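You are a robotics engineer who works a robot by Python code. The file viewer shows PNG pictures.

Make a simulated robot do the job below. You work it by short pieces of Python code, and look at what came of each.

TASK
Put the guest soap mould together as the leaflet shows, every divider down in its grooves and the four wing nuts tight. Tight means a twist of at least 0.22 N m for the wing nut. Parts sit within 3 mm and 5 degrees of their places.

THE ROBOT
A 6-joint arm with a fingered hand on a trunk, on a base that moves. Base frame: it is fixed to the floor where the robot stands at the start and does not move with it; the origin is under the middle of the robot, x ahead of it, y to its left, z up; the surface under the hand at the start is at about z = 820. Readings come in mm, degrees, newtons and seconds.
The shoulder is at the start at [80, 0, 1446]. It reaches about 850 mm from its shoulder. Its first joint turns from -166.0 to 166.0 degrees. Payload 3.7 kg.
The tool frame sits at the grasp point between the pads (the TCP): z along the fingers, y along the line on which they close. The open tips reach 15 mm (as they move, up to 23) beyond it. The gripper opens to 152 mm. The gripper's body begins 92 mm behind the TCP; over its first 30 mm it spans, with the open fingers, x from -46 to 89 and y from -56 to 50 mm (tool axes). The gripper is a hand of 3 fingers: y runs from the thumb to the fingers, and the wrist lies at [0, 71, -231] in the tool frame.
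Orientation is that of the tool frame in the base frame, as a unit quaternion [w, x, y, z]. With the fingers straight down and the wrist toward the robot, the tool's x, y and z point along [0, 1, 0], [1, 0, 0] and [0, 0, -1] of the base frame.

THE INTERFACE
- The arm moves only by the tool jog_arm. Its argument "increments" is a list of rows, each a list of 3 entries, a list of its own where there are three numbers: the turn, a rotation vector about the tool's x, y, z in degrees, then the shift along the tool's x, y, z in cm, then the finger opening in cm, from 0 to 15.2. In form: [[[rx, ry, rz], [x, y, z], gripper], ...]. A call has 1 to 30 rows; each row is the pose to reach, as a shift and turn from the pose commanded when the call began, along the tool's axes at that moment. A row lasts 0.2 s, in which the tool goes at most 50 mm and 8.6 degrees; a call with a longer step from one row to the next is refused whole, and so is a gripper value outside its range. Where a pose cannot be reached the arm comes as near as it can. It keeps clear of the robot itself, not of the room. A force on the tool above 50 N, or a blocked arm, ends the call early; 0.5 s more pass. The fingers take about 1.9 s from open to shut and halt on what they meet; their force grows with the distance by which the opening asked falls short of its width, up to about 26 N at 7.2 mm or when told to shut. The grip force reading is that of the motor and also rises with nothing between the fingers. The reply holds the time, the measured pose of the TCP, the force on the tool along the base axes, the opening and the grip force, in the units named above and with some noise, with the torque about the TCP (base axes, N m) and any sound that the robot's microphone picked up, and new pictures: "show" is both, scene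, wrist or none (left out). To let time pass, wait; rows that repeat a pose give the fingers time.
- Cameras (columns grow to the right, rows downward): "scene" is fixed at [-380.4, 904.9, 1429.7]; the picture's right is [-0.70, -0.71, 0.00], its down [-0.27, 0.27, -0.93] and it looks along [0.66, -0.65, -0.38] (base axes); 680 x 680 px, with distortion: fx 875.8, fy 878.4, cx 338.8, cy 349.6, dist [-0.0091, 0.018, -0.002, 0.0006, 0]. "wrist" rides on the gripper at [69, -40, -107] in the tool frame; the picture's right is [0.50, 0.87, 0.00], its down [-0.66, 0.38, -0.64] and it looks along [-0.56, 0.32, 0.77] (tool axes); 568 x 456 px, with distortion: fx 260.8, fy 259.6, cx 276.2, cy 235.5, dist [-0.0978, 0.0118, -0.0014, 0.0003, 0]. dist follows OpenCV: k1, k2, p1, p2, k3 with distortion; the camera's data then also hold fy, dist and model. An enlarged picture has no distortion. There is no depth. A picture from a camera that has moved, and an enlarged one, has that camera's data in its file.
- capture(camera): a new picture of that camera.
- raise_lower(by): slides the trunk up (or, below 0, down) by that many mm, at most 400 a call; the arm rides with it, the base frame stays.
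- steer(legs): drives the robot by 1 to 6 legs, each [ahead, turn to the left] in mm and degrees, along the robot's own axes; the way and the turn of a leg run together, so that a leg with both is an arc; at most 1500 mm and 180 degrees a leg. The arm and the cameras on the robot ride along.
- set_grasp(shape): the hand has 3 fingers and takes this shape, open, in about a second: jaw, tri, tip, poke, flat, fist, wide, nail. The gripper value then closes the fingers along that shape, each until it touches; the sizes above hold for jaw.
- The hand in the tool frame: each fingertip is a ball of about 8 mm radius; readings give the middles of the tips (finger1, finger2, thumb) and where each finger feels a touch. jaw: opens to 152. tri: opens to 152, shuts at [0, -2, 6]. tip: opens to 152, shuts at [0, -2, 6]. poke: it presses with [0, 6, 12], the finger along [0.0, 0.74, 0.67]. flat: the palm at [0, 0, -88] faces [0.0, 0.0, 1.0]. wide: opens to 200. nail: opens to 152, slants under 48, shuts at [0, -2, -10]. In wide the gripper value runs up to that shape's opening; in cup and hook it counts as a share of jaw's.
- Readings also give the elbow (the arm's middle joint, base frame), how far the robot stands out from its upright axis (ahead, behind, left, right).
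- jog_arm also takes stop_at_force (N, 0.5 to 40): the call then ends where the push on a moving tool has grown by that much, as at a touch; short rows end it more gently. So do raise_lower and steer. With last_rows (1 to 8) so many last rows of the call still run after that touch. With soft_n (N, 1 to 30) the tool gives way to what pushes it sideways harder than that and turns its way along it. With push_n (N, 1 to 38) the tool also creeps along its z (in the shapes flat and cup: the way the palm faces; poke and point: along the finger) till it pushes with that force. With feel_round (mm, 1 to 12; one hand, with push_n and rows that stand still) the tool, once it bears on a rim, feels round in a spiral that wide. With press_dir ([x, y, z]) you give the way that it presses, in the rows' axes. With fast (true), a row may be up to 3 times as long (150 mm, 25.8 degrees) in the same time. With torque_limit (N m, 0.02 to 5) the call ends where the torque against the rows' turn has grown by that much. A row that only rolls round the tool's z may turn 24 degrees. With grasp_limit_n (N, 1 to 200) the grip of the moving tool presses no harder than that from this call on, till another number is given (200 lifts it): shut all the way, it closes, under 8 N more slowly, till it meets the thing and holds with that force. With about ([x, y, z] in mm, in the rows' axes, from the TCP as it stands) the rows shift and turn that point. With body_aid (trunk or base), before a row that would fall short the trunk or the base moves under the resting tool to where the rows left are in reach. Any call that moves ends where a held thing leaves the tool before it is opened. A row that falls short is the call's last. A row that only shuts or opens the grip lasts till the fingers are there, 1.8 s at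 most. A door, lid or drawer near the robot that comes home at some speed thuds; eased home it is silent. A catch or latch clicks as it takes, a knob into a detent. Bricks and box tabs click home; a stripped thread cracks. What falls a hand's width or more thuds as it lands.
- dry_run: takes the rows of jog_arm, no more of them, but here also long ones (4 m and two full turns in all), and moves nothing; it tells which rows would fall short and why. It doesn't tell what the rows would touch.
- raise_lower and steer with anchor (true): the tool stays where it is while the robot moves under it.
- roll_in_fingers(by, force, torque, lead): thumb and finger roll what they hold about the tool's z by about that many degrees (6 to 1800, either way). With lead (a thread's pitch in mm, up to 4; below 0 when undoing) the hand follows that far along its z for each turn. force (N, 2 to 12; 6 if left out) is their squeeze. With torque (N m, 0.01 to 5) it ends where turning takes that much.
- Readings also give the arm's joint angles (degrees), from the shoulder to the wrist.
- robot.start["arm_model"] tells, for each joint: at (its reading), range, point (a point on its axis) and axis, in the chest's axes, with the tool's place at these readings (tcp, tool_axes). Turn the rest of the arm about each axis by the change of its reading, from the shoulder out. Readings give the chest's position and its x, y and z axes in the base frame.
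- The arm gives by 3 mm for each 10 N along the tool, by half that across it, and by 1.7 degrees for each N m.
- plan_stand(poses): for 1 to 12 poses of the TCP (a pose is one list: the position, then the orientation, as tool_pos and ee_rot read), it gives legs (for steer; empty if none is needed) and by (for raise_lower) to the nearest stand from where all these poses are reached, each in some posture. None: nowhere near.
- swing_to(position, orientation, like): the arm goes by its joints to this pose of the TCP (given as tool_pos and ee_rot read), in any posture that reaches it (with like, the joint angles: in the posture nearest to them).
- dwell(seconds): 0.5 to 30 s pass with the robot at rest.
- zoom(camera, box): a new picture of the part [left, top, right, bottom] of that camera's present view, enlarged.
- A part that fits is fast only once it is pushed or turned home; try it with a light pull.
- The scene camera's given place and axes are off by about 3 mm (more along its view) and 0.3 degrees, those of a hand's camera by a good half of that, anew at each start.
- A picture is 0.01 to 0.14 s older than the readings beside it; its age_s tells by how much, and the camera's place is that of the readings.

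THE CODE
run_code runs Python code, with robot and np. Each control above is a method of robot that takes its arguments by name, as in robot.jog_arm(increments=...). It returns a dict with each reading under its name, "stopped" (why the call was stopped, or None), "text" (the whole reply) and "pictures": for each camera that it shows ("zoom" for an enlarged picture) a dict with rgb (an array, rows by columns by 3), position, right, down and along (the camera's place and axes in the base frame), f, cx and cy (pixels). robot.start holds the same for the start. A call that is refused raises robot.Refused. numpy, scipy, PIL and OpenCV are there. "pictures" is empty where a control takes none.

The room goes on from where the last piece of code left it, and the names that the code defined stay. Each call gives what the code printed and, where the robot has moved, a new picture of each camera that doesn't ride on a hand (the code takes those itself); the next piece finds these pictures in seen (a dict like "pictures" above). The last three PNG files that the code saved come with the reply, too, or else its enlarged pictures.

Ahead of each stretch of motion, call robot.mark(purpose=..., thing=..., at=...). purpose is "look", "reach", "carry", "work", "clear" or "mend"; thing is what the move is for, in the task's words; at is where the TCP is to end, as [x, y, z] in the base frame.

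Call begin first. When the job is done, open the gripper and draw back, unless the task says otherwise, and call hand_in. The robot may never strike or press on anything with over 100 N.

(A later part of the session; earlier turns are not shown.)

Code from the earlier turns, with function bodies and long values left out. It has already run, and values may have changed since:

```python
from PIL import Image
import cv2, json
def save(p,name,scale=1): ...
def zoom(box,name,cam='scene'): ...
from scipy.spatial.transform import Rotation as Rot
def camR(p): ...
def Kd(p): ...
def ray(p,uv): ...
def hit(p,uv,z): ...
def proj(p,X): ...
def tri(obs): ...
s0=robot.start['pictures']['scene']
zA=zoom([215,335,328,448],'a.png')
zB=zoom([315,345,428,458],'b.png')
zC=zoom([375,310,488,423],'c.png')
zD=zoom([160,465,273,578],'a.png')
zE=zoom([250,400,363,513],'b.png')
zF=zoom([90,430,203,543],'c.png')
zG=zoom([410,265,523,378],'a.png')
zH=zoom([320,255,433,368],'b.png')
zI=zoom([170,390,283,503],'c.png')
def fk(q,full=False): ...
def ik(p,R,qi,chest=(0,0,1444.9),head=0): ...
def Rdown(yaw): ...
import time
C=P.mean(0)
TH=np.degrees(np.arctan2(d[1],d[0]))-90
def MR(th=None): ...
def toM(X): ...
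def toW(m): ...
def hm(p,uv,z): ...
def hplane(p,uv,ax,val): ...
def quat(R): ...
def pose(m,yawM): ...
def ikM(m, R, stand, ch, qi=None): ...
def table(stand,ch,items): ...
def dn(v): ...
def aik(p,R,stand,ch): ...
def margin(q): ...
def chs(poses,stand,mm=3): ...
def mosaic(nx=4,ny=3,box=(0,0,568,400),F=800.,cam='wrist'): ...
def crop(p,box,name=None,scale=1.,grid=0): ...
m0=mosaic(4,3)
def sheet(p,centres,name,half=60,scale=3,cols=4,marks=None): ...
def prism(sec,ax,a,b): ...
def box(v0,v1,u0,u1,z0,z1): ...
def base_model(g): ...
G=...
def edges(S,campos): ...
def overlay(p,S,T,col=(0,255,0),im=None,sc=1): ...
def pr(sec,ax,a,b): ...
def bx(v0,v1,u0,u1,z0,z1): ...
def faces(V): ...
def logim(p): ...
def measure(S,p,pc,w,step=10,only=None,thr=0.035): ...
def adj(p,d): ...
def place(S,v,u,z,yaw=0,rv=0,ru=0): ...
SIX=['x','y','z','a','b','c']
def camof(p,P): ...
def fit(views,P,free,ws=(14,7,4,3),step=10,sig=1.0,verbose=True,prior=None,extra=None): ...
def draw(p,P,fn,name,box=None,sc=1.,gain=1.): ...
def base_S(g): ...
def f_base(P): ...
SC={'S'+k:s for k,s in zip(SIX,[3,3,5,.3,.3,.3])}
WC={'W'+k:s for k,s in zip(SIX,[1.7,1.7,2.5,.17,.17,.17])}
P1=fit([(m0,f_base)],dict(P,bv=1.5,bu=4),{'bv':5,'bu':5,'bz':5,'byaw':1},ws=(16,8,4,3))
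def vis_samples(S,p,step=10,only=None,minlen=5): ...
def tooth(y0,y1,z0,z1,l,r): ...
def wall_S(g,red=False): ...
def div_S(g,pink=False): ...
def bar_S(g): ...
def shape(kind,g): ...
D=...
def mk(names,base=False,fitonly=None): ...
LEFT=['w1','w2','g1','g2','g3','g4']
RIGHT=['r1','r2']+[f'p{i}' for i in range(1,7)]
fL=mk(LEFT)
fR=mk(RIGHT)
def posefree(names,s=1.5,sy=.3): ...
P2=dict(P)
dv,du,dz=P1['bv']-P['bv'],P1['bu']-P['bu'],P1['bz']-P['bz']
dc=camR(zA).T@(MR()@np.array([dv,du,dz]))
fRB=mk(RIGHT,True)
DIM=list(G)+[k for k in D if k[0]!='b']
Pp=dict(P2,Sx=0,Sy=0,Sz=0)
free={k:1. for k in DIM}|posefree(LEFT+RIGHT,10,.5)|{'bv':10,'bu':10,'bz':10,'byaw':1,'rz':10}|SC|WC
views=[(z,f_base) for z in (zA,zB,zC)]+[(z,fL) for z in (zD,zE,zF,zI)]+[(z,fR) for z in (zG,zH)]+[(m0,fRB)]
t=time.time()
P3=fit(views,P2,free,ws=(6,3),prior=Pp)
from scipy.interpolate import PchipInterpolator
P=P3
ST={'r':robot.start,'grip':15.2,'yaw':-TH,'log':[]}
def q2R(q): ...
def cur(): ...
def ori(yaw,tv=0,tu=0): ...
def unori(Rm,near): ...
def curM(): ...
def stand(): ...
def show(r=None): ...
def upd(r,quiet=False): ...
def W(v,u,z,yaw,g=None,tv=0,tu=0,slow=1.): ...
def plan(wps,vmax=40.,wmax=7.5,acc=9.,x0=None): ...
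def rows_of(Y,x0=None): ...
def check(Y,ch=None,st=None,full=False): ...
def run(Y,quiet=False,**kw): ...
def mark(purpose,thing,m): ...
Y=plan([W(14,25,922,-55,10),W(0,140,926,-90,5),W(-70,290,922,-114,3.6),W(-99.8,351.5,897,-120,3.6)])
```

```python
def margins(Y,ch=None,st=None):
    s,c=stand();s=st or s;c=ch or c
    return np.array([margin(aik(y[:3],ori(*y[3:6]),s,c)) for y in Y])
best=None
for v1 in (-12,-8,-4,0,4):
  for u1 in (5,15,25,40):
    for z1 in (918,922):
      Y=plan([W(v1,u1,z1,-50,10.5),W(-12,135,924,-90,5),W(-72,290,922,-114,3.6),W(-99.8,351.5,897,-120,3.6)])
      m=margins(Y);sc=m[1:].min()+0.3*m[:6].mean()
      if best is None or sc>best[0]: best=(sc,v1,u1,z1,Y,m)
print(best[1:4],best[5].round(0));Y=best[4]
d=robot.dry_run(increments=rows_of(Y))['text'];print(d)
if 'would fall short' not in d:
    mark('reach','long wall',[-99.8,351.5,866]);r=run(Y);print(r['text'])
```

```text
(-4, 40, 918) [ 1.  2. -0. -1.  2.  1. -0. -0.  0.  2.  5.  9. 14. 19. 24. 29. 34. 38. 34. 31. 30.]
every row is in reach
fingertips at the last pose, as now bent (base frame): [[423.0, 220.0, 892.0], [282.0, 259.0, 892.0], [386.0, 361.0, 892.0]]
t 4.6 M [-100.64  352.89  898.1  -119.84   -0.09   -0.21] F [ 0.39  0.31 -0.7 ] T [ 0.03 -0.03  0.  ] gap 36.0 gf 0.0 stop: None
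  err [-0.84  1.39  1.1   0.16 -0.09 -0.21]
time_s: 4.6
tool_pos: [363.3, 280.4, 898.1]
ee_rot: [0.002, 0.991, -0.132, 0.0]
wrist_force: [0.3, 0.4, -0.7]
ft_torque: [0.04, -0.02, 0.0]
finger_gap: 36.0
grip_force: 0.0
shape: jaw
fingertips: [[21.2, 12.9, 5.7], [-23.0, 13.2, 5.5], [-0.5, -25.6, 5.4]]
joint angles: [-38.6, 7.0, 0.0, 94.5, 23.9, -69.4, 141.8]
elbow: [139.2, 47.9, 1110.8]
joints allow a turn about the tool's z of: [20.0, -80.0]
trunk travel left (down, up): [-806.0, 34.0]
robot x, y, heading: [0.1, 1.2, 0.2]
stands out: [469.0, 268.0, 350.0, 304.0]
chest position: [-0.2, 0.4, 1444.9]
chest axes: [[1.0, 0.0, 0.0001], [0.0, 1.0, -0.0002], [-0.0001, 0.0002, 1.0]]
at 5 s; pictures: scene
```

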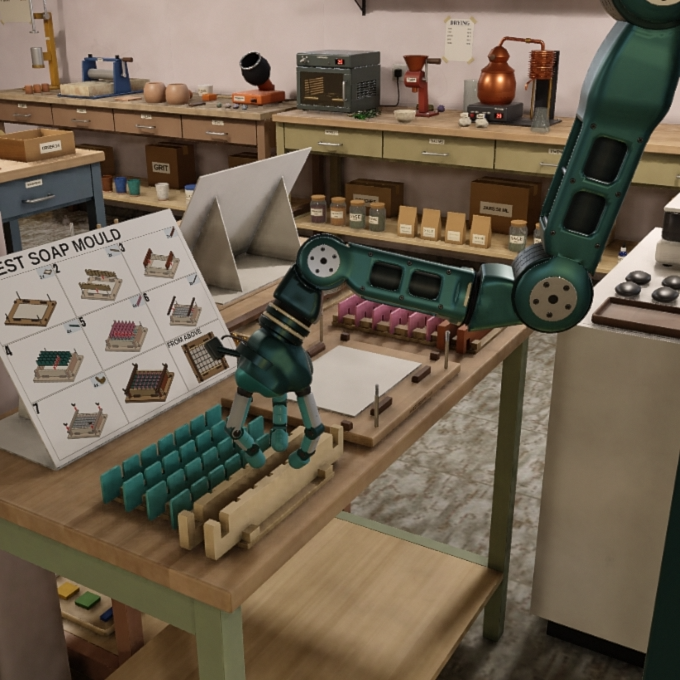

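```python
VIEWS={}
def shot(id,nx=4,ny=3,box=(0,0,568,400)):
    m=mosaic(nx,ny,box);m['cam']='W';m['id']=id;m['tcp']=ST['r']['tool_pos'];m['q']=ST['r']['ee_rot'];m['tips']=ST['r']['fingertips'];VIEWS[id]=m
    p,R=cur();print(id,'cam in tool',R.T@(m['position']-p));return m
m1=shot('m1')
fLB=mk(LEFT,True)
draw(m1,P,fLB,'a.png',(0,0,2200,1500),.6)
zq=zoom([220,375,333,488],'b.png');zq['cam']='S'
```

```text
m1 cam in tool [  70.17  -39.43 -105.12]
at 5 s; pictures: a.png, b.png
```

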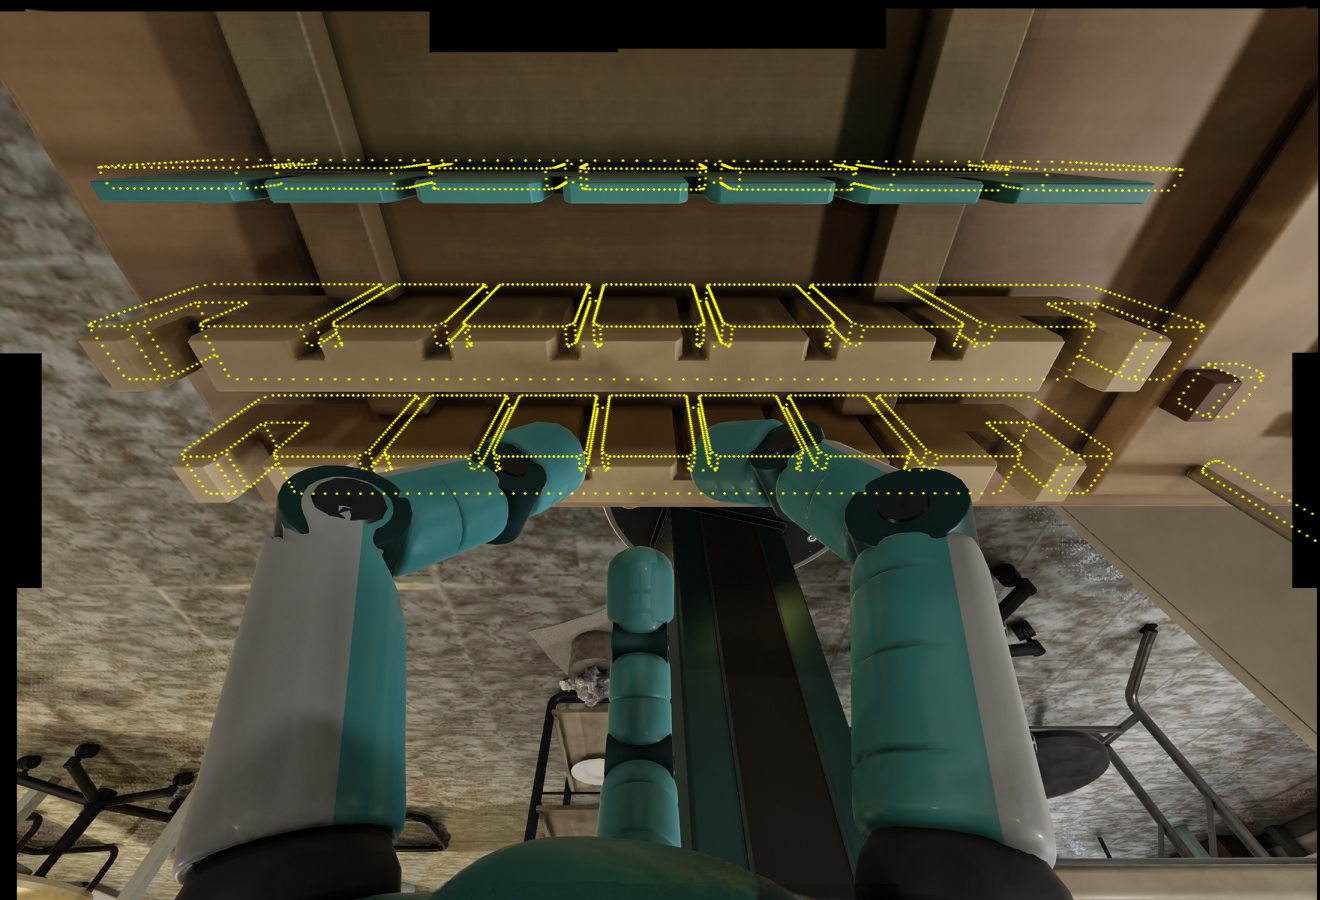

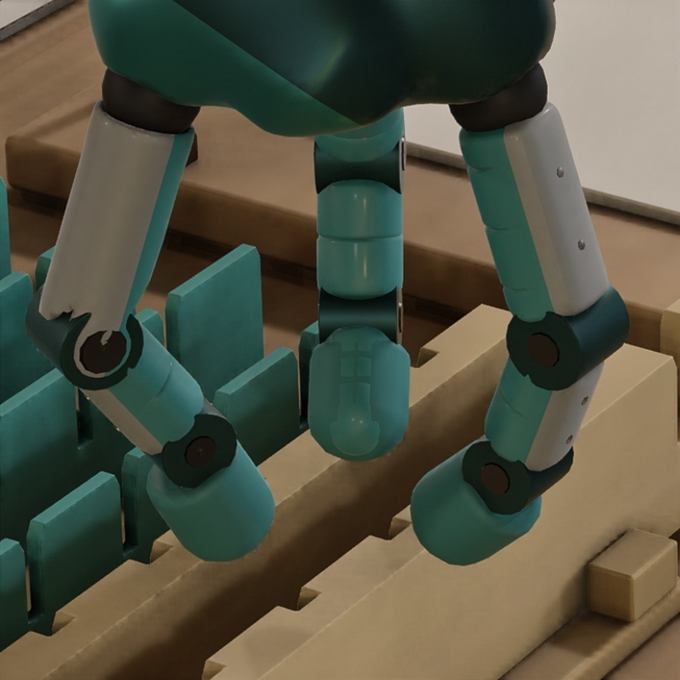

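```python
Pt=dict(P);Pt.update({'m1_x':3.})
Pt=fit([(m1,fLB)],Pt,{'m1_'+k:s for k,s in zip(SIX,[4,4,4,.3,.3,.3])},ws=(24,12,6,3),verbose=2,prior={})
def idfree(id,s=.5,a=.05): return {id+'_'+k:x for k,x in zip(SIX,[s,s,s,a,a,a])}
free2=free|idfree('m0')|idfree('m1')
Pp=dict(P);[Pp.update({k:0}) for k in list(SC)+list(WC)]
views2=views+[(m1,fLB)]
t=time.time();P4=fit(views2,Pt,free2,ws=(5,3),prior=Pp,verbose=2);print(time.time()-t)
draw(m1,P4,fLB,'a.png',(0,200,2200,1000),.7)
```

```text
n,med: [(1280, 1.02)]
m1_x=2.41(0.17) m1_y=-1.80(0.20) m1_z=-1.65(0.10) m1_a=0.06(0.07) m1_b=0.42(0.05) m1_c=0.51(0.03)
n,med: [(391, 0.25), (448, 0.58), (319, 0.49), (757, 0.24), (557, 0.27), (918, 0.38), (1213, 0.25), (911, 0.18), (683, 0.24), (1699, 0.32), (1441, 0.69)]
lv=82.68(0.15) lu=116.62(0.21) lz=3.57(0.11) s0=98.12(0.18) s1=109.86(0.18) sh=11.83(0.11) sc=3.34(0.14) scz=4.58(0.17) su0=45.50(0.15) su1=95.37(0.22) e0=146.49(0.32) e1=158.34(0.33) ev0=83.57(0.19) ev1=97.42(0.22) tv=124.75(0.20) tu=124.92(0.22) tr=2.98(0.06) th=51.00(1.00) t=13.82(0.05) H=45.66(0.11) gd=5.01(0.10) gw=4.44(0.12) gf=2.28(0.11) gz=3.52(0.29) nf=2.01(0.13) nz=2.50(0.23) nw=15.03(0.21) pit=34.18(0.05) ncl=124.94(0.21) ncr=90.84(0.43) Ll=291.95(0.46) Lr=223.87(0.60) dt=3.75(0.03) dH=41.47(0.11) dw=5.67(0.08) df=1.71(0.12) dz=3.16(0.36) dc=1.89(0.23) dcz=2.86(0.44) Lg=243.57(0.38) Lp=175.38(0.48) w1v=-105.57(0.56) w1u=355.14(0.56) w1y=0.05(0.08) w2v=-67.37(0.54) w2u=355.20(0.54) w2y=0.05(0.08) g1v=-29.48(0.52) g1u=355.99(0.52) g1y=0.01(0.08) g2v=8.82(0.52) g2u=355.87(0.52) g2y=0.00(0.09) g3v=47.16(0.52) g3u=355.75(0.52) g3y=-0.04(0.09) g4v=85.18(0.53) g4u=355.98(0.53) g4y=-0.04(0.09) r1v=-105.45(0.92) r1u=-328.71(0.97) r1y=0.07(0.10) r2v=-67.31(0.91) r2u=-328.66(0.97) r2y=0.03(0.10) p1v=-29.26(0.90) p1u=-327.93(1.00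) p1y=0.02(0.11) p2v=8.92(0.89) p2u=-327.99(0.98) p2y=0.02(0.11) p3v=47.03(0.90) p3u=-327.78(1.02) p3y=0.03(0.13) p4v=85.24(0.90) p4u=-327.69(1.02) p4y=0.00(0.13) p5v=123.44(0.91) p5u=-327.67(1.03) p5y=0.03(0.14) p6v=161.62(0.92) p6u=-327.59(1.04) p6y=0.07(0.17) bv=2.45(0.54) bu=5.07(0.55) bz=838.41(1.74) byaw=0.06(0.08) rz=827.37(1.74) Sx=0.07(1.74) Sy=-0.61(1.63) Sz=-7.65(2.02) Sa=-0.10(0.02) Sb=-0.18(0.08) Sc=0.06(0.04) Wx=0.62(0.52) Wy=-0.88(1.12) Wz=-0.12(1.36) Wa=0.02(0.05) Wb=0.13(0.07) Wc=0.12(0.07) m0_x=-0.08(0.49) m0_y=-0.14(0.44) m0_z=0.24(0.42) m0_a=0.05(0.04) m0_b=0.01(0.04) m0_c=-0.03(0.04) m1_x=0.13(0.49) m1_y=0.07(0.44) m1_z=-0.25(0.42) m1_a=-0.05(0.04) m1_b=0.00(0.04) m1_c=0.04(0.04)
67.32563519477844
at 5 s; pictures: a.png
```

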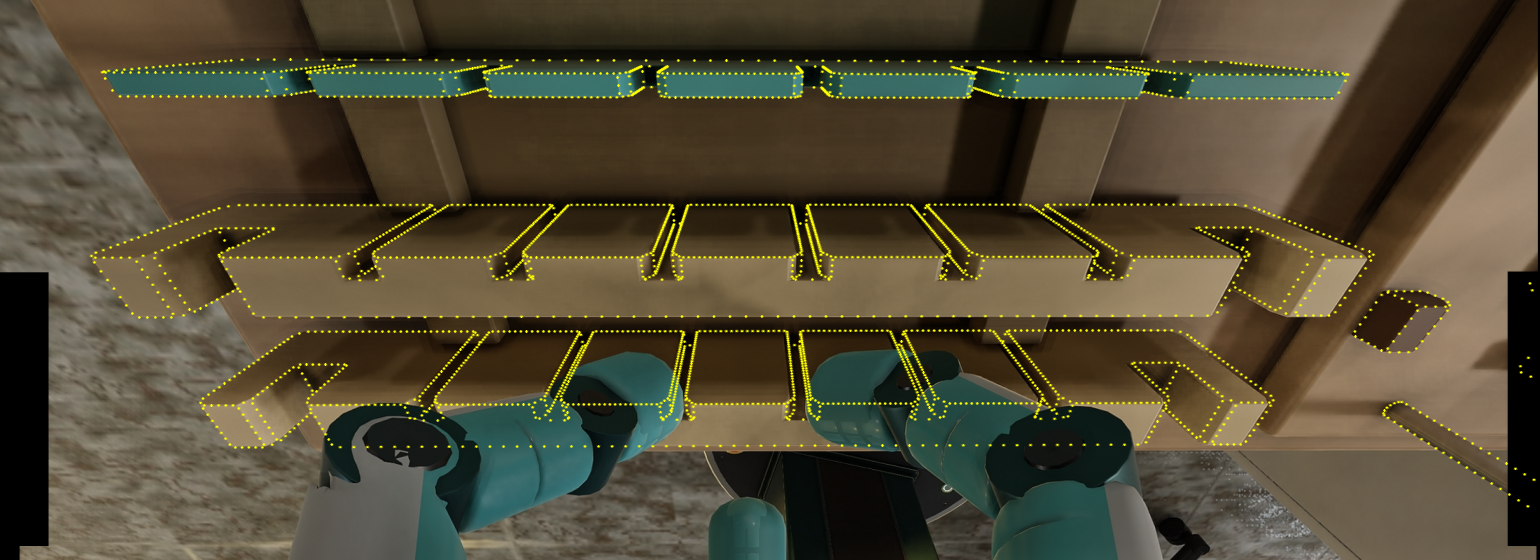

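```python
P=P4
CT=np.array([69.3,-40,-107.])
RCT=np.array([[.5,.8660254,0],[-.6634,.3830,-.6428],[-.5567,.3214,.7660]]).T
def tool_from_cam(m):
    R=camR(m)@RCT.T;return np.array(m['position'])-R@CT,R
pt,Rt=tool_from_cam(m1);print(toM(pt),unori(MR().T@Rt,-120),toM(tool_from_cam(m0)[0]))
def balls(p,pts,rads,name,box=None,sc=1):
    pc=camof(p,P);H,Wd=p['rgb'].shape[:2];box=box or (0,0,Wd,H);im=np.ascontiguousarray(crop(p,box,None,sc)).copy()
    for X,rad in zip(pts,rads):
        d=X-pc['position'];L=np.linalg.norm(d);d/=L;a=np.cross(d,[0,0,1]);a/=np.linalg.norm(a);b=np.cross(d,a)
        ring=[X+rad*(a*np.cos(t)+b*np.sin(t)) for t in np.linspace(0,6.28,48)]+[X]
        for q in (proj(pc,ring)-box[:2]+.5)*sc-.5: cv2.circle(im,(int(q[0]*16),int(q[1]*16)),14,(255,255,0),-1,cv2.LINE_AA,4)
    Image.fromarray(im).save(name)
tips=[pt+Rt@np.array(t) for t in m1['tips']]
balls(zq,tips,[8]*3,'a.png',sc=1.3);balls(m1,tips,[8]*3,'b.png',(600,600,1600,1250))
```

```text
[-100.44  351.99  896.43] (np.float64(-119.84466111921404), np.float64(-0.22981444120285668), np.float64(-0.19652128160946913)) [-17.79 -14.21 921.91]
at 5 s; pictures: a.png, b.png
```

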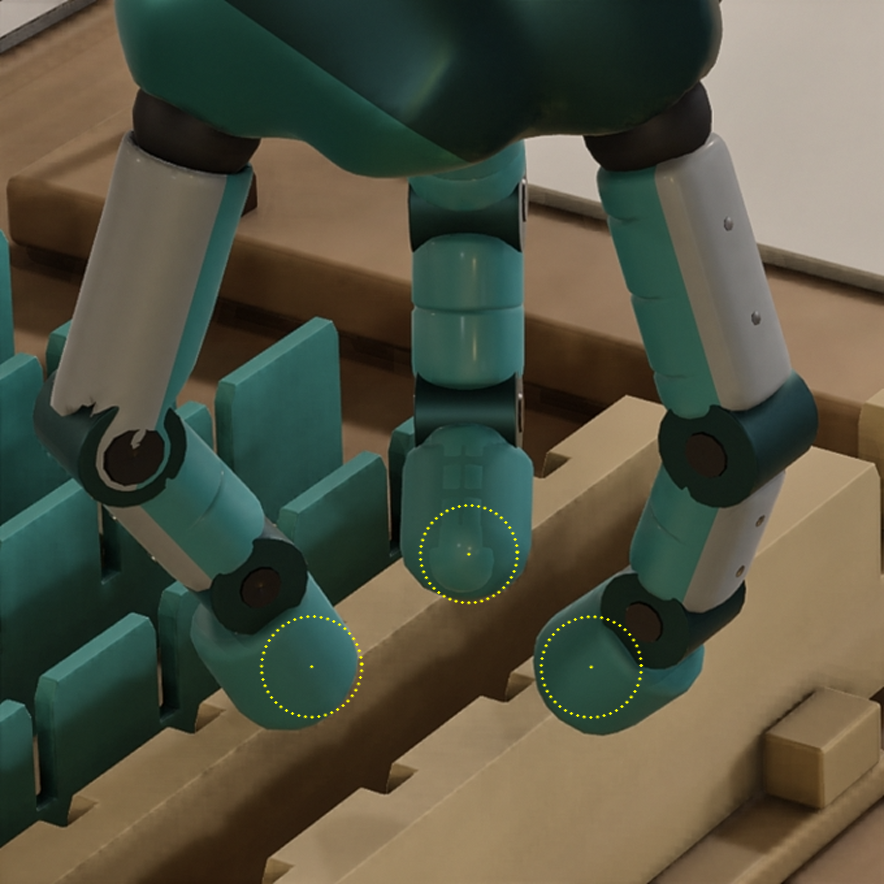

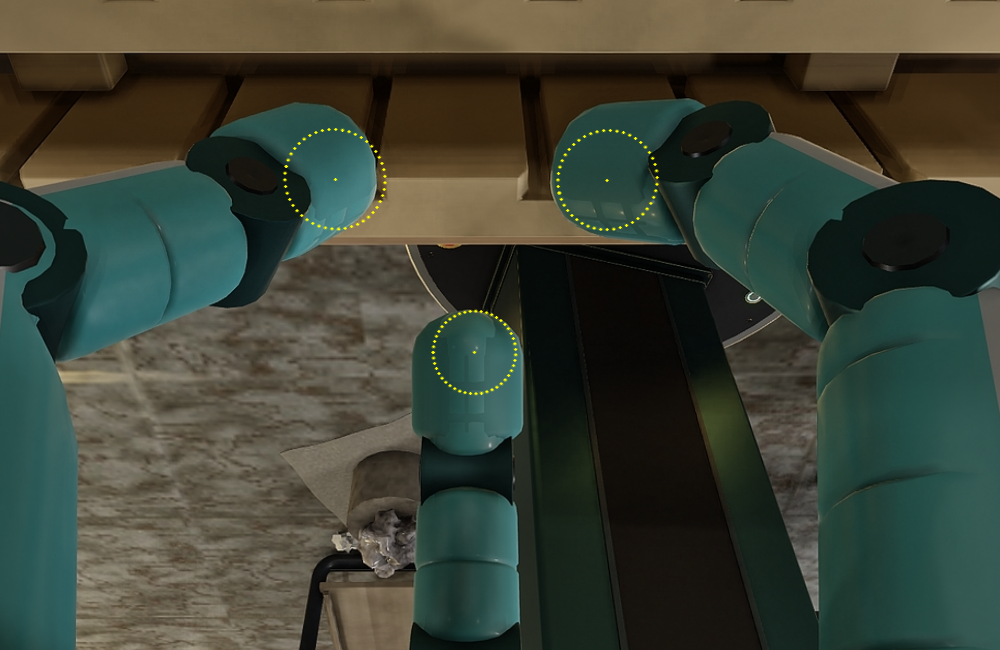

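```python
for i in range(4):
    r=upd(robot.dwell(seconds=0.5),True);c=robot.capture(camera='wrist')['pictures']['wrist'];p_,R_=tool_from_cam(c)
    print(curM(),toM(p_),np.array(unori(MR().T@R_,-120)),r['fingertips'],r['joint angles'],r['wrist_force'])
```

```text
[-100.59  353.09  898.   -119.73   -0.      0.  ] [-100.38  352.31  896.32] [-119.82   -0.23   -0.11] [[21.2, 12.9, 5.7], [-23.0, 13.2, 5.5], [-0.5, -25.6, 5.4]] [-38.6, 7.0, 0.0, 94.5, 24.0, -69.3, 141.7] [-0.1, -0.1, -1.2]
[-100.64  352.89  898.   -119.73   -0.      0.  ] [-100.35  352.1   896.33] [-119.81   -0.23   -0.1 ] [[21.2, 12.9, 5.7], [-23.0, 13.2, 5.5], [-0.5, -25.6, 5.4]] [-38.6, 7.0, 0.0, 94.5, 24.0, -69.3, 141.7] [0.0, 0.0, 0.2]
[-100.64  352.89  898.   -119.73   -0.      0.  ] [-100.35  352.09  896.33] [-119.81   -0.23   -0.1 ] [[21.2, 12.9, 5.7], [-23.0, 13.2, 5.5], [-0.5, -25.6, 5.4]] [-38.6, 7.0, 0.0, 94.5, 24.0, -69.3, 141.7] [0.2, 0.1, -0.1]
[-100.52  352.97  898.   -119.73   -0.      0.  ] [-100.34  352.1   896.32] [-119.81   -0.23   -0.1 ] [[21.2, 12.9, 5.7], [-23.0, 13.2, 5.5], [-0.5, -25.6, 5.4]] [-38.6, 7.0, 0.0, 94.5, 24.0, -69.3, 141.7] [-0.2, 0.0, -0.5]
at 7 s; pictures: scene
```

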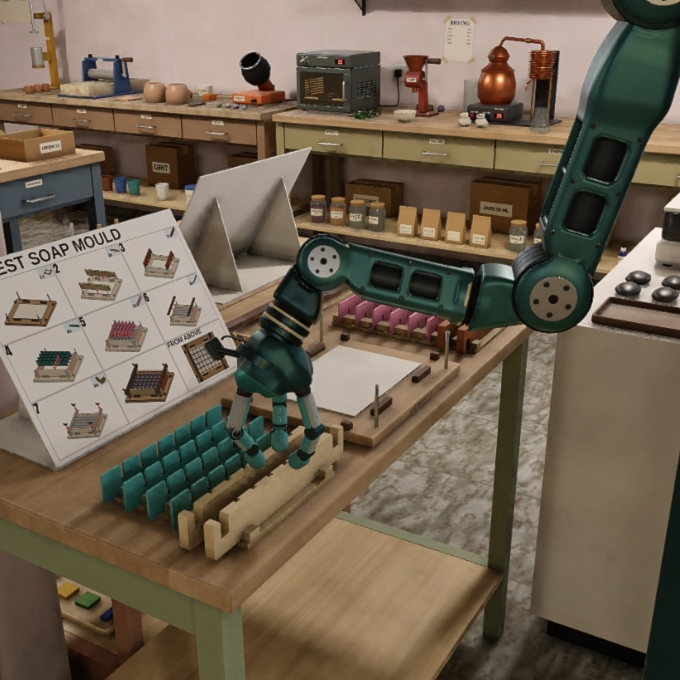

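```python
def upd(r,quiet=False):
    if 'tool_pos' in r:
        ST['r']=r;c=robot.capture(camera='wrist')['pictures']['wrist'];ST['cam']=c;ST['pose']=tool_from_cam(c);ST['yaw']=curM()[3]
        ST['log'].append({k:v for k,v in r.items() if k!='pictures'}|{'pose':ST['pose']})
    if not quiet: show()
    return r
def cur(): return ST['pose']
def show(r=None):
    r=r or ST['r']
    print('t',r['time_s'],'M',curM(),'F',(np.array(r['wrist_force'])@MR()).round(1),'T',np.array(r['ft_torque'])@MR(),'gap',r['finger_gap'],'gf',r['grip_force'],'stop:',r['stopped'])
def tipsM():
    p,R=cur();return np.array([toM(p+R@np.array(t)) for t in ST['r']['fingertips']])
def extra(r=None):
    r=r or ST['r'];skip=('time_s','tool_pos','ee_rot','wrist_force','ft_torque','finger_gap','grip_force','shape','elbow','trunk','robot x','stands','chest','joints allow')
    print(' | '.join(l for l in r['text'].split('\n') if not l.startswith(skip)))
upd(ST['r'])
Y=plan([W(-100.6,355.1,884,-120,3.0,slow=.3),W(-100.6,355.1,871.6,-120,3.0,slow=.1)])
check(Y);r=run(Y,stop_at_force=4);extra();print(tipsM())
zoom([220,395,333,508],'a.png');zoom([170,130,390,290],'b.png','wrist');
```

```text
t 6.6 M [-100.34  352.1   896.32 -119.81   -0.23   -0.1 ] F [-0.2  0.1 -0.5] T [-0.02 -0.04 -0.03] gap 36.0 gf 0.1 stop: None
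6 rows; min margin 30.5 at row 0; max joint step 2
t 8.4 M [-100.86  354.38  872.83 -120.34    0.12    0.17] F [0.3 0.9 0.3] T [ 0.   -0.02 -0.01] gap 30.6 gf 0.0 stop: None
  err [-0.26 -0.72  1.23 -0.34  0.12  0.17]
fingertips: [[19.9, 12.2, 6.2], [-20.1, 12.5, 5.3], [-0.7, -22.8, 6.0]] | joint angles: [-39.0, 6.8, 0.0, 89.2, 24.5, -63.6, 140.0]
[[ -89.84  333.82  866.6 ]
 [-124.51  353.76  867.48]
 [ -89.93  374.43  866.92]]
at 8 s; pictures: scene, a.png, b.png
```

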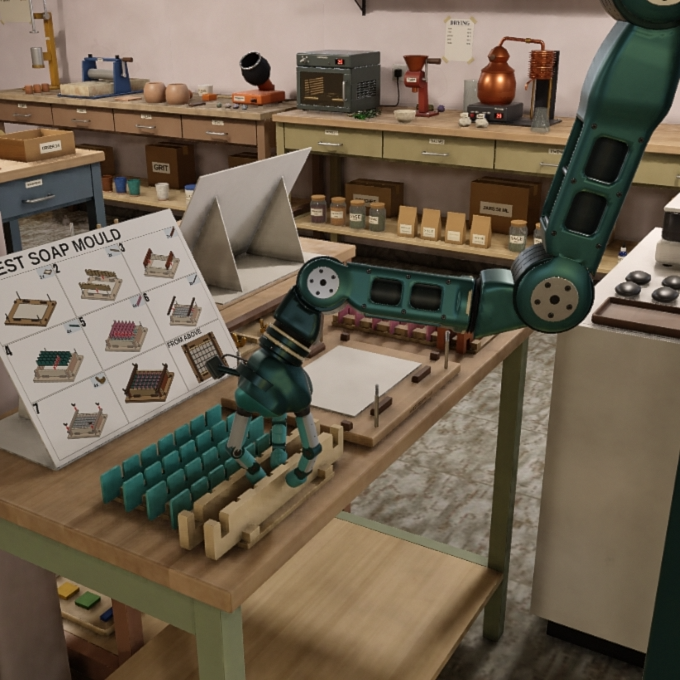

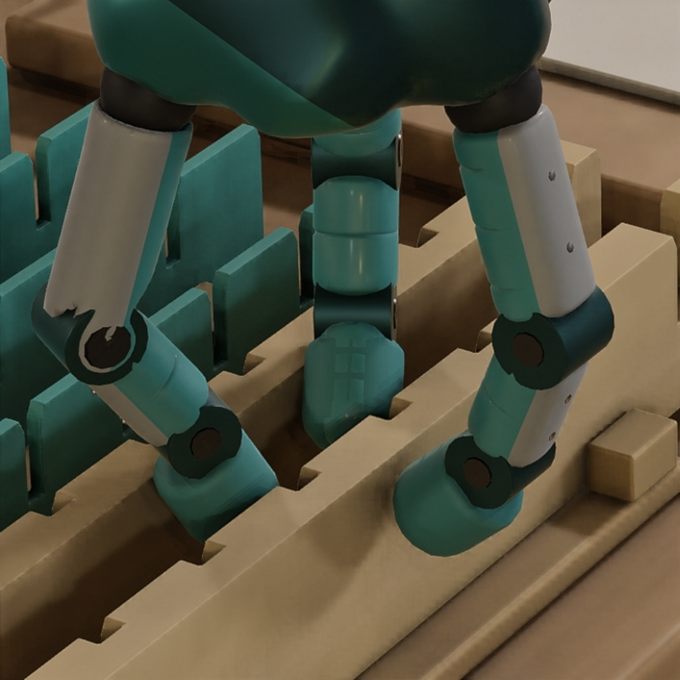

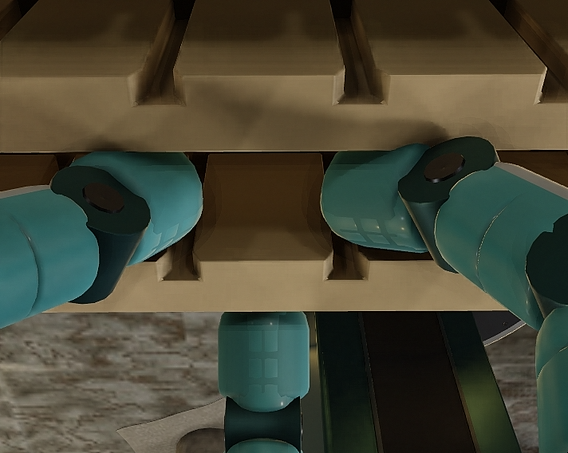

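```python
x=curM();Y=np.array([[-100.7,354.8,871.6,-120,0,0,2.9],[-100.6,355.0,870.8,-120,0,0,2.8]]+[[-100.6,355.0,870.8,-120,0,0,0]]*3)
r=run(Y,grasp_limit_n=18);extra();print(tipsM())
zoom([220,395,333,508],'a.png');zoom([170,130,390,290],'b.png','wrist');
```

```text
t 10.0 M [ -99.12  354.27  869.95 -119.76    0.11    0.13] F [-0.6  0.1 -0.2] T [0.02 0.05 0.02] gap 17.1 gf 12.8 stop: None
  err [ 1.48 -0.73 -0.85  0.24  0.11  0.13]
mean force: [0.01, 0.19, 0.26] | fingertips: [[9.5, 4.3, 3.2], [-16.8, 10.3, 6.3], [-1.0, -10.4, 3.4]] | touch: [[4.4, 7.3, 6.9], [-13.2, 7.1, 6.5], [-5.2, -7.0, 2.9]] | joint angles: [-38.8, 6.9, 0.0, 88.4, 25.1, -63.3, 139.0]
[[ -93.01  345.83  866.74]
 [-118.81  353.68  863.61]
 [ -94.82  363.8   866.58]]
at 10 s; pictures: scene, a.png, b.png
```

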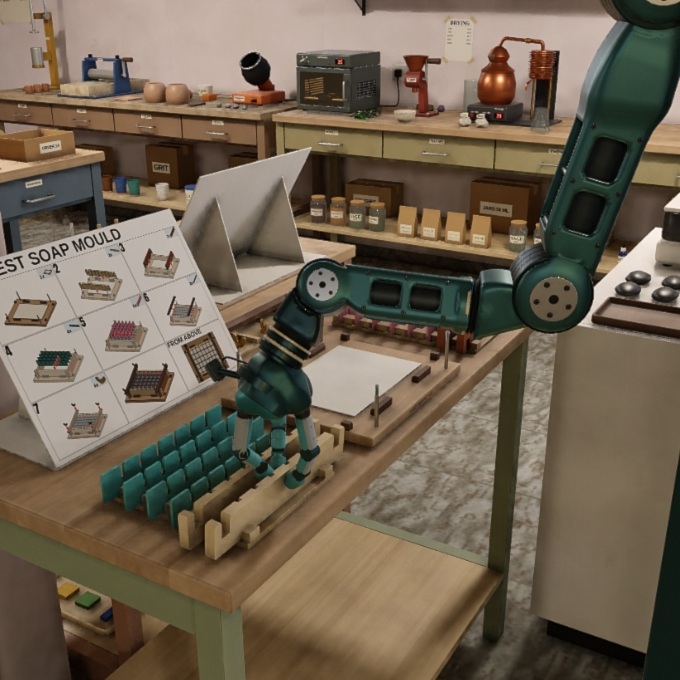

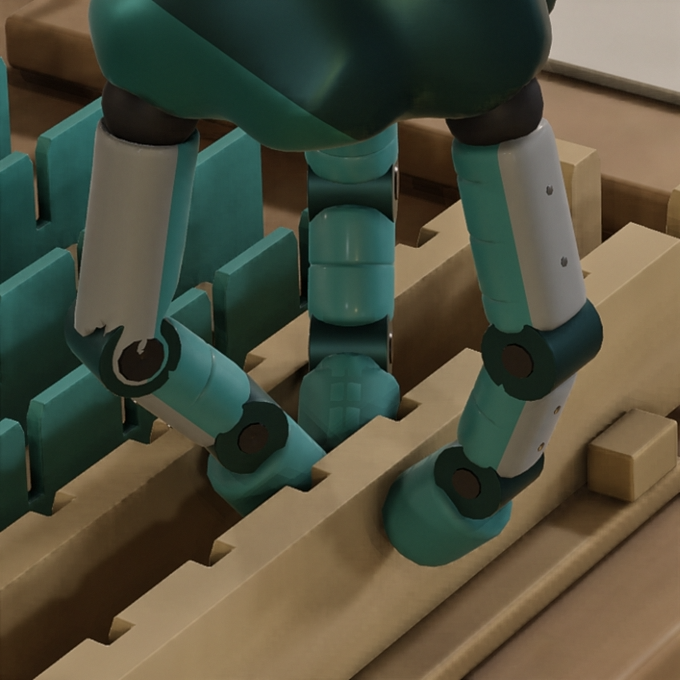

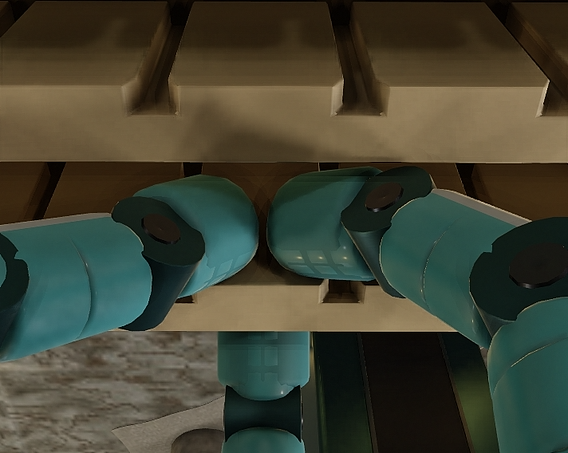

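```python
def handmask(m):
    im=cv2.GaussianBlur(m['rgb'],(0,0),2).astype(np.float32);r,g,b=im[...,0],im[...,1],im[...,2]
    k=((g>r*1.15)&(b>r*1.05))
    n,lab,st,_=cv2.connectedComponentsWithStats(cv2.dilate(k.astype(np.uint8),np.ones((9,9),np.uint8)))
    keep=np.unique(lab[1250:1500]);k=np.isin(lab,keep[keep>0])
    return cv2.dilate(k.astype(np.uint8),np.ones((11,11),np.uint8))>0
m2=shot('m2',4,2,(0,60,568,290));m2['mask']=handmask(m2)
def pose6(k,s=3,a=3): return {k+'v':s,k+'u':s,k+'z':s,k+'y':a,k+'rv':a,k+'ru':a}
Pt=dict(P,w1z=P['rz'])
Pt=fit([(m2,mk(['w2','g1','w1'],True,['w2','g1']))],Pt,idfree('m2',1,.1),ws=(8,4,3),verbose=2)
Pt=fit([(m2,mk(['w2','g1','w1'],False,['w1']))],Pt,pose6('w1',2,2),ws=(12,6,3))
draw(m2,Pt,fLB,'a.png',(0,300,2200,1100),.7,1.3)
```

```text
m2 cam in tool [  69.3   -40.   -106.99]
n,med: [(1214, 0.71)]
m2_x=0.86(0.14) m2_y=-1.05(0.11) m2_z=1.91(0.08) m2_a=-0.05(0.05) m2_b=-0.12(0.05) m2_c=-0.03(0.03)
n,med: [(367, 0.62)]
w1v=-105.52(0.13) w1u=355.81(0.10) w1z=826.96(0.09) w1y=-0.07(0.05) w1rv=0.12(0.06) w1ru=-3.69(0.22)
at 10 s; pictures: a.png
```

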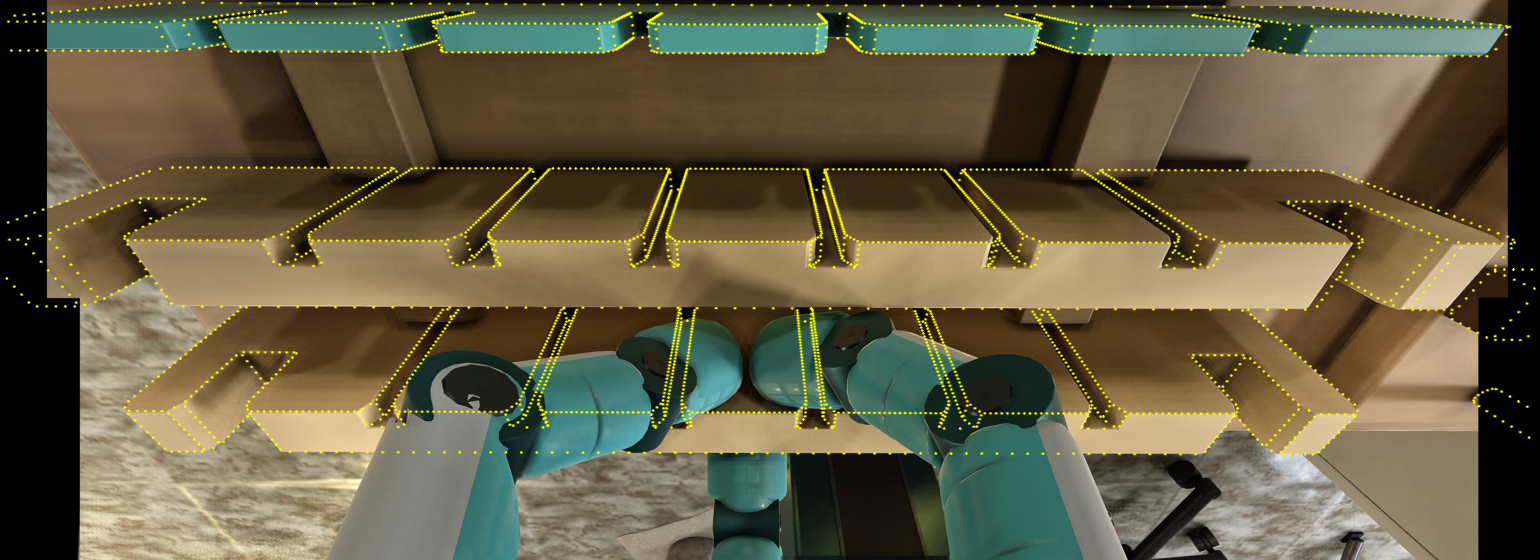

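```python
for l in ST['log']:
    if 'pose' in l: print(l['time_s'],toM(l['tool_pos']),toM(l['pose'][0]),toM(l['tool_pos'])-toM(l['pose'][0]),np.array(unori(MR().T@q2R(l['ee_rot']),-120)),np.array(unori(MR().T@l['pose'][1],-120)),l['chest position'])
for id in ('m1','m2'):
    m=VIEWS[id];print(id,toM(camof(m,Pt)['position'])-toM(camof(m,dict(P,**{id+'_'+k:0 for k in SIX}))['position']))
def fkpose(l):
    p,R=fk(np.array(l['joint angles']));A=np.array(l['chest axes']).T;return A@p+np.array(l['chest position']),A@R
for l in [robot.start]+ST['log']: print(toM(fkpose(l)[0]))
```

```text
6.6 [-100.52  352.97  898.  ] [-100.34  352.1   896.32] [-0.18  0.87  1.68] [-119.73   -0.      0.  ] [-119.81   -0.23   -0.1 ] [0.0, 0.2, 1444.9]
8.4 [-99.43 354.34 873.7 ] [-100.86  354.38  872.83] [ 1.43 -0.04  0.87] [-120.18    0.19    0.17] [-120.34    0.12    0.17] [0.1, 0.2, 1444.9]
10.0 [-99.54 353.54 870.3 ] [-99.12 354.27 869.95] [-0.42 -0.73  0.35] [-119.73    0.19    0.17] [-119.76    0.11    0.13] [0.1, 0.3, 1444.9]
m1 [ 0.11 -0.13  0.23]
m2 [-0.42 -0.85 -2.14]
[-19.44 -13.21 921.76]
[-100.73  352.38  897.46]
[-100.28  352.69  897.59]
[-100.3   352.65  897.62]
[-100.28  352.7   897.65]
[-100.3   352.65  897.62]
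[-100.3   352.65  897.62]
[-99.97 354.6  872.29]
[-99.91 354.3  869.18]
at 10 s; pictures: none, as the robot has not moved
```

```python
def fuse(l,cp):
    pf,Rf=fkpose(l);ps=[pf,np.array(l['tool_pos']),cp[0]];Rs=Rot.from_matrix([Rf,q2R(l['ee_rot']),cp[1]])
    return np.average(ps,0,[.6,.2,.2]),Rs.mean([.6,.2,.2]).as_matrix()
def upd(r,quiet=False):
    if 'tool_pos' in r:
        ST['r']=r;c=robot.capture(camera='wrist')['pictures']['wrist'];ST['cam']=c;cp=tool_from_cam(c);ST['pose']=fuse(r,cp);ST['yaw']=curM()[3];ST['cmd']=None
        ST['log'].append({k:v for k,v in r.items() if k!='pictures'}|{'pose':cp})
    if not quiet: show()
    return r
def setpose(m,pose):
    p,R=pose;m['position']=p+R@CT;m['right'],m['down'],m['along']=(R@RCT).T
def shot(id,nx=4,ny=3,box=(0,0,568,400),mask=True):
    m=mosaic(nx,ny,box);m['cam']='W';m['id']=id;m['r']=ST['log'][-1];setpose(m,cur());VIEWS[id]=m
    if mask: m['mask']=handmask(m)
    return m
def start_x(): return curM() if ST.get('cmd') is None else ST['cmd']
def go(wps,quiet=False,vmax=40.,acc=9.,pre=None,post=None,**kw):
    x0=start_x();Y=plan(wps,vmax=vmax,wmax=7.5*vmax/40,acc=acc,x0=x0) if isinstance(wps,list) and isinstance(wps[0],dict) else np.array(wps,float)
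    if post is not None: Y=np.vstack([Y]+[np.r_[Y[-1][:6],g] for g in post])
    m=margins(Y)
    if m.min()<0.5 or len(Y)>30:
        check(Y,full=True);raise RuntimeError('margin/rows')
    ST['yaw']=Y[-1][3];r=robot.jog_arm(increments=rows_of(Y,x0),**kw);ST['grip']=float(Y[-1][6]);upd(r,quiet)
    if r['stopped'] is None and not any(k in kw for k in ('push_n','soft_n')): ST['cmd']=Y[-1][:6].copy()
    if not quiet: print('  rows',len(Y),'margin %.0f'%m.min(),'err',curM()-Y[-1][:6])
    return r
for id,l in (('m1',ST['log'][0]),('m2',ST['log'][2])): setpose(VIEWS[id],fuse(l,l['pose']))
setpose(m0,fuse(robot.start,tool_from_cam(m0)))
for id in ('m0','m1','m2'):
    for k in SIX: P[id+'_'+k]=0.
upd(ST['r'])
mark('carry','long wall',[-83,5,881])
r=go([W(-99.7,354.3,886,-120,slow=.2),W(-99.7,354.3,903,-120,slow=.4)]);extra()
m3=shot('m3',4,2,(0,60,568,290))
Pt=dict(P,w1z=P['rz']+33,w1ru=-3)
Pt=fit([(m3,mk(['w2','g1','w1'],True,['w2','g1']))],Pt,idfree('m3',1,.1),ws=(8,4,3),verbose=2)
Pt=fit([(m3,mk(['w2','g1','w1'],False,['w1']))],Pt,pose6('w1',3,4),ws=(24,12,6,3))
draw(m3,Pt,fLB,'a.png',(0,300,2200,1100),.7,1.3);zoom([160,360,360,560],'b.png');
```

```text
Traceback (most recent call last):
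  File "code33", line 28, in <module>
    for id,l in (('m1',ST['log'][0]),('m2',ST['log'][2])): setpose(VIEWS[id],fuse(l,l['pose']))
                                                                                    ~^^^^^^^^
KeyError: 'pose'
at 10 s; pictures: none, as the robot has not moved
```

```python
LG=[l for l in ST['log'] if 'pose' in l]
for id,l in (('m1',LG[0]),('m2',LG[2])): setpose(VIEWS[id],fuse(l,l['pose']))
setpose(m0,fuse(robot.start,tool_from_cam(m0)))
for id in ('m0','m1','m2'):
    for k in SIX: P[id+'_'+k]=0.
upd(ST['r'])
mark('carry','long wall',[-83,5,881])
r=go([W(-99.7,354.3,886,-120,slow=.2),W(-99.7,354.3,903,-120,slow=.4)]);extra()
m3=shot('m3',4,2,(0,60,568,290))
Pt=dict(P,w1z=P['rz']+33,w1ru=-3)
Pt=fit([(m3,mk(['w2','g1','w1'],True,['w2','g1']))],Pt,idfree('m3',1,.1),ws=(8,4,3),verbose=2)
Pt=fit([(m3,mk(['w2','g1','w1'],False,['w1']))],Pt,pose6('w1',3,4),ws=(24,12,6,3))
draw(m3,Pt,fLB,'a.png',(0,300,2200,1100),.7,1.3);zoom([160,360,360,560],'b.png');
```

```text
t 10.0 M [ -99.68  354.14  869.56 -119.79    0.15    0.13] F [-0.6  0.1 -0.2] T [0.02 0.05 0.02] gap 17.1 gf 12.8 stop: None
t 11.3 M [ -99.53  356.81  903.29 -120.27   -0.08   -0.13] F [-0.7 -0.2 -0.8] T [ 0.    0.01 -0.01] gap 17.1 gf 18.0 stop: None
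  rows 5 margin 29 err [ 0.17  2.51  0.29 -0.27 -0.08 -0.13]
fingertips: [[6.9, 4.2, 1.5], [-18.0, 9.5, 7.1], [0.6, -7.8, 1.5]] | touch: [[1.9, 6.2, 8.1], [-12.9, 7.8, 5.9], [-4.3, -5.5, 1.7]] | joint angles: [-39.3, 7.4, 0.0, 95.2, 23.1, -69.9, 143.3]
n,med: [(1162, 0.79)]
m3_x=0.85(0.20) m3_y=-1.03(0.15) m3_z=0.73(0.13) m3_a=-0.04(0.06) m3_b=-0.03(0.05) m3_c=-0.01(0.04)
n,med: [(234, 0.58)]
w1v=-104.94(0.13) w1u=355.62(0.14) w1z=860.91(0.17) w1y=-1.13(0.10) w1rv=1.35(0.13) w1ru=-5.69(0.29)
at 11 s; pictures: scene, a.png, b.png
```

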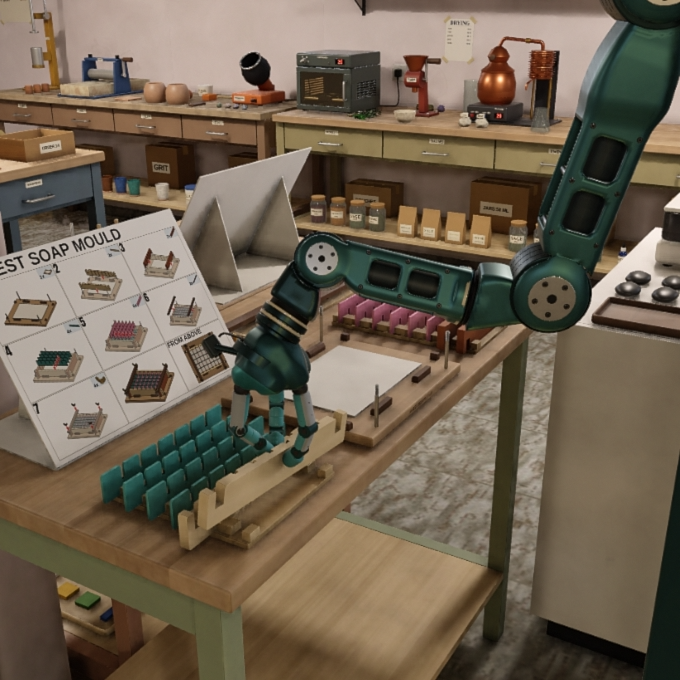

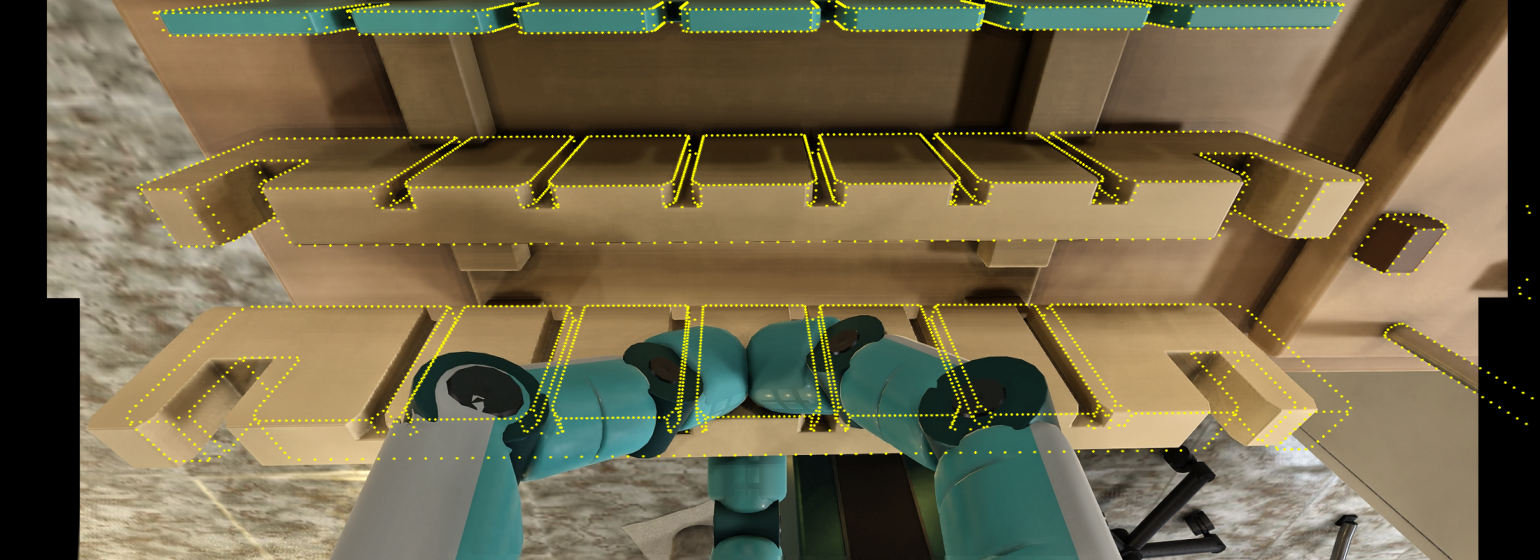

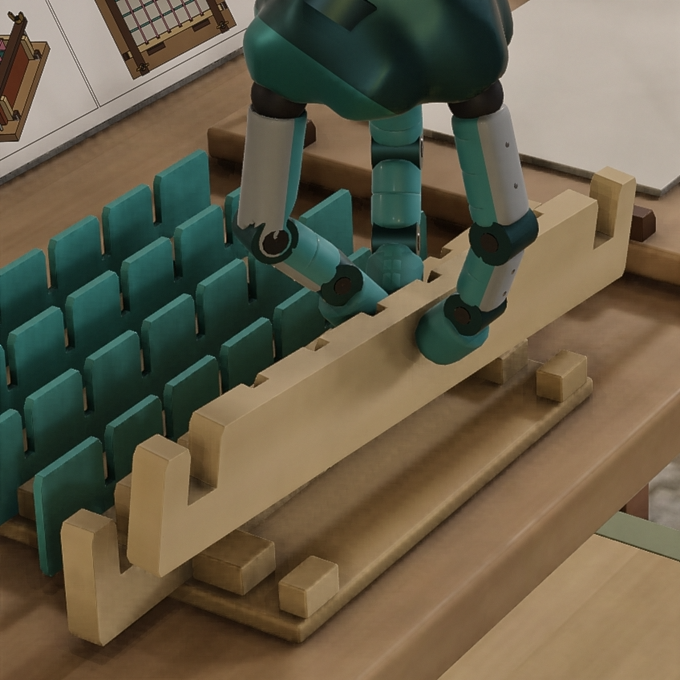

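```python
def grads(p,s):
    key='_g%g'%s
    if key not in p:
        im=np.log(np.asarray(p['rgb'],np.float32)+25);im=cv2.GaussianBlur(im,(0,0),1.2)
        gx=cv2.Sobel(im,cv2.CV_32F,1,0)/8;gy=cv2.Sobel(im,cv2.CV_32F,0,1)/8
        a=(gx*gx).sum(2);b=(gy*gy).sum(2);c=(gx*gy).sum(2);m=np.sqrt(a+b)+1e-6;w=np.clip(m/0.03,0,1)/(a+b+1e-9)
        bad=(np.asarray(p['rgb']).sum(2)<4);bad=cv2.dilate(bad.astype(np.uint8),np.ones((9,9),np.uint8))>0
        if 'mask' in p: bad|=p['mask']
        w[bad]=0
        T=np.dstack([(a-b)*w,2*c*w]);p[key]=cv2.GaussianBlur(T,(0,0),s)*s
    return p[key]
def partT(P,k):
    return MR()@Rot.from_euler('ZYX',[P[k+'y'],P.get(k+'ru',0),P.get(k+'rv',0)],degrees=True).as_matrix(),toW([P[k+'v'],P[k+'u'],P.get(k+'z',P['rz'])])
def search(pics,P,k,sig,others=(),base=False,n=500,its=(7,5,4,3,2.5,2),seed=0):
    rng=np.random.default_rng(seed);keys=[k+a for a in ('v','u','z','y','rv','ru')];P=dict(P);P.setdefault(k+'z',P['rz'])
    x0=np.array([P.get(a,0.) for a in keys]);sig=np.array(sig,float);fn=mk(list(others)+[k],2 if base else False,[k]);S,fl=fn(P);R,t=partT(P,k);data=[]
    for p in pics:
        pc=camof(p,P);rows,X=vis_samples(S,pc,12,fl)
        if len(X)==0: continue
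        d=np.array([S[int(s)][int(j)]-S[int(s)][int(i)] for s,i,j,_ in rows]);d/=np.linalg.norm(d,axis=1)[:,None]
        data.append((p,pc,(X-t)@R,d@R))
    def score(xs,s):
        Rs=MR()@Rot.from_euler('ZYX',xs[:,[3,5,4]],degrees=True).as_matrix();ts=xs[:,:3]@MR().T+np.r_[C[:2],0];out=np.zeros(len(xs))
        for p,pc,X,d in data:
            Xw=np.einsum('nij,mj->nmi',Rs,X)+ts[:,None];dw=np.einsum('nij,mj->nmi',Rs,d)
            a=proj(pc,Xw.reshape(-1,3));tg=proj(pc,(Xw+dw).reshape(-1,3))-a;tg/=np.linalg.norm(tg,axis=1)[:,None]+1e-9
            T=grads(p,s);H,Wd=T.shape[:2];ix=np.clip(np.round(a[:,0]).astype(int),0,Wd-1);iy=np.clip(np.round(a[:,1]).astype(int),0,H-1);v=T[iy,ix]
            e=v[:,0]*(tg[:,1]**2-tg[:,0]**2)-v[:,1]*2*tg[:,0]*tg[:,1]
            out+=np.maximum(e,0).reshape(len(xs),-1).sum(1)
        return out
    pop=x0+rng.normal(size=(n*4,6))*sig;sc=sig*.45
    for s in its:
        for rep in range(2):
            f=score(pop,s);el=pop[np.argsort(-f)[:20]];pop=np.vstack([el,el[rng.integers(0,20,n)]+rng.normal(size=(n,6))*sc*rng.uniform(.2,1,(n,1))]);sc=sc*.8
    f=score(pop,its[-1]);P.update(zip(keys,map(float,pop[f.argmax()])));return P
def szoom(m,half=56,dz=0):
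    c=proj(adj(s0c,[P['S'+k] for k in SIX]),toW(m))[0];x=int(np.clip(c[0]-half,0,680-2*half-1));y=int(np.clip(c[1]-half,0,680-2*half-1))
    z=robot.zoom(camera='scene',box=[x,y,x+2*half+1,y+2*half+1])['pictures']['zoom'];z['cam']='S';return z
s0c=dict(s0,right=zA['right'],down=zA['down'],along=zA['along'])
za=szoom([-105,355,885],85)
t=time.time()
Ps=search([m3,za],Pt,'w1',[2,5,2,2,2,4],others=['w2','g1']);print(time.time()-t,[round(Ps['w1'+a],2) for a in ('v','u','z','y','rv','ru')])
fw=mk(['w2','g1','w1'],False,['w1'])
Ps=fit([(m3,fw),(za,fw)],Ps,pose6('w1',3,4),ws=(5,3))
draw(m3,Ps,fw,'a.png',(0,300,2200,1100),.7,1.3);draw(za,Ps,fw,'b.png',sc=1.2)
```

```text
20.70032548904419 [-104.76, 360.03, 861.54, -2.3, 3.21, -5.86]
n,med: [(490, 0.68), (324, 0.21)]
w1v=-104.55(0.07) w1u=359.80(0.07) w1z=861.54(0.06) w1y=-2.33(0.03) w1rv=3.23(0.03) w1ru=-6.02(0.13)
at 11 s; pictures: a.png, b.png
```

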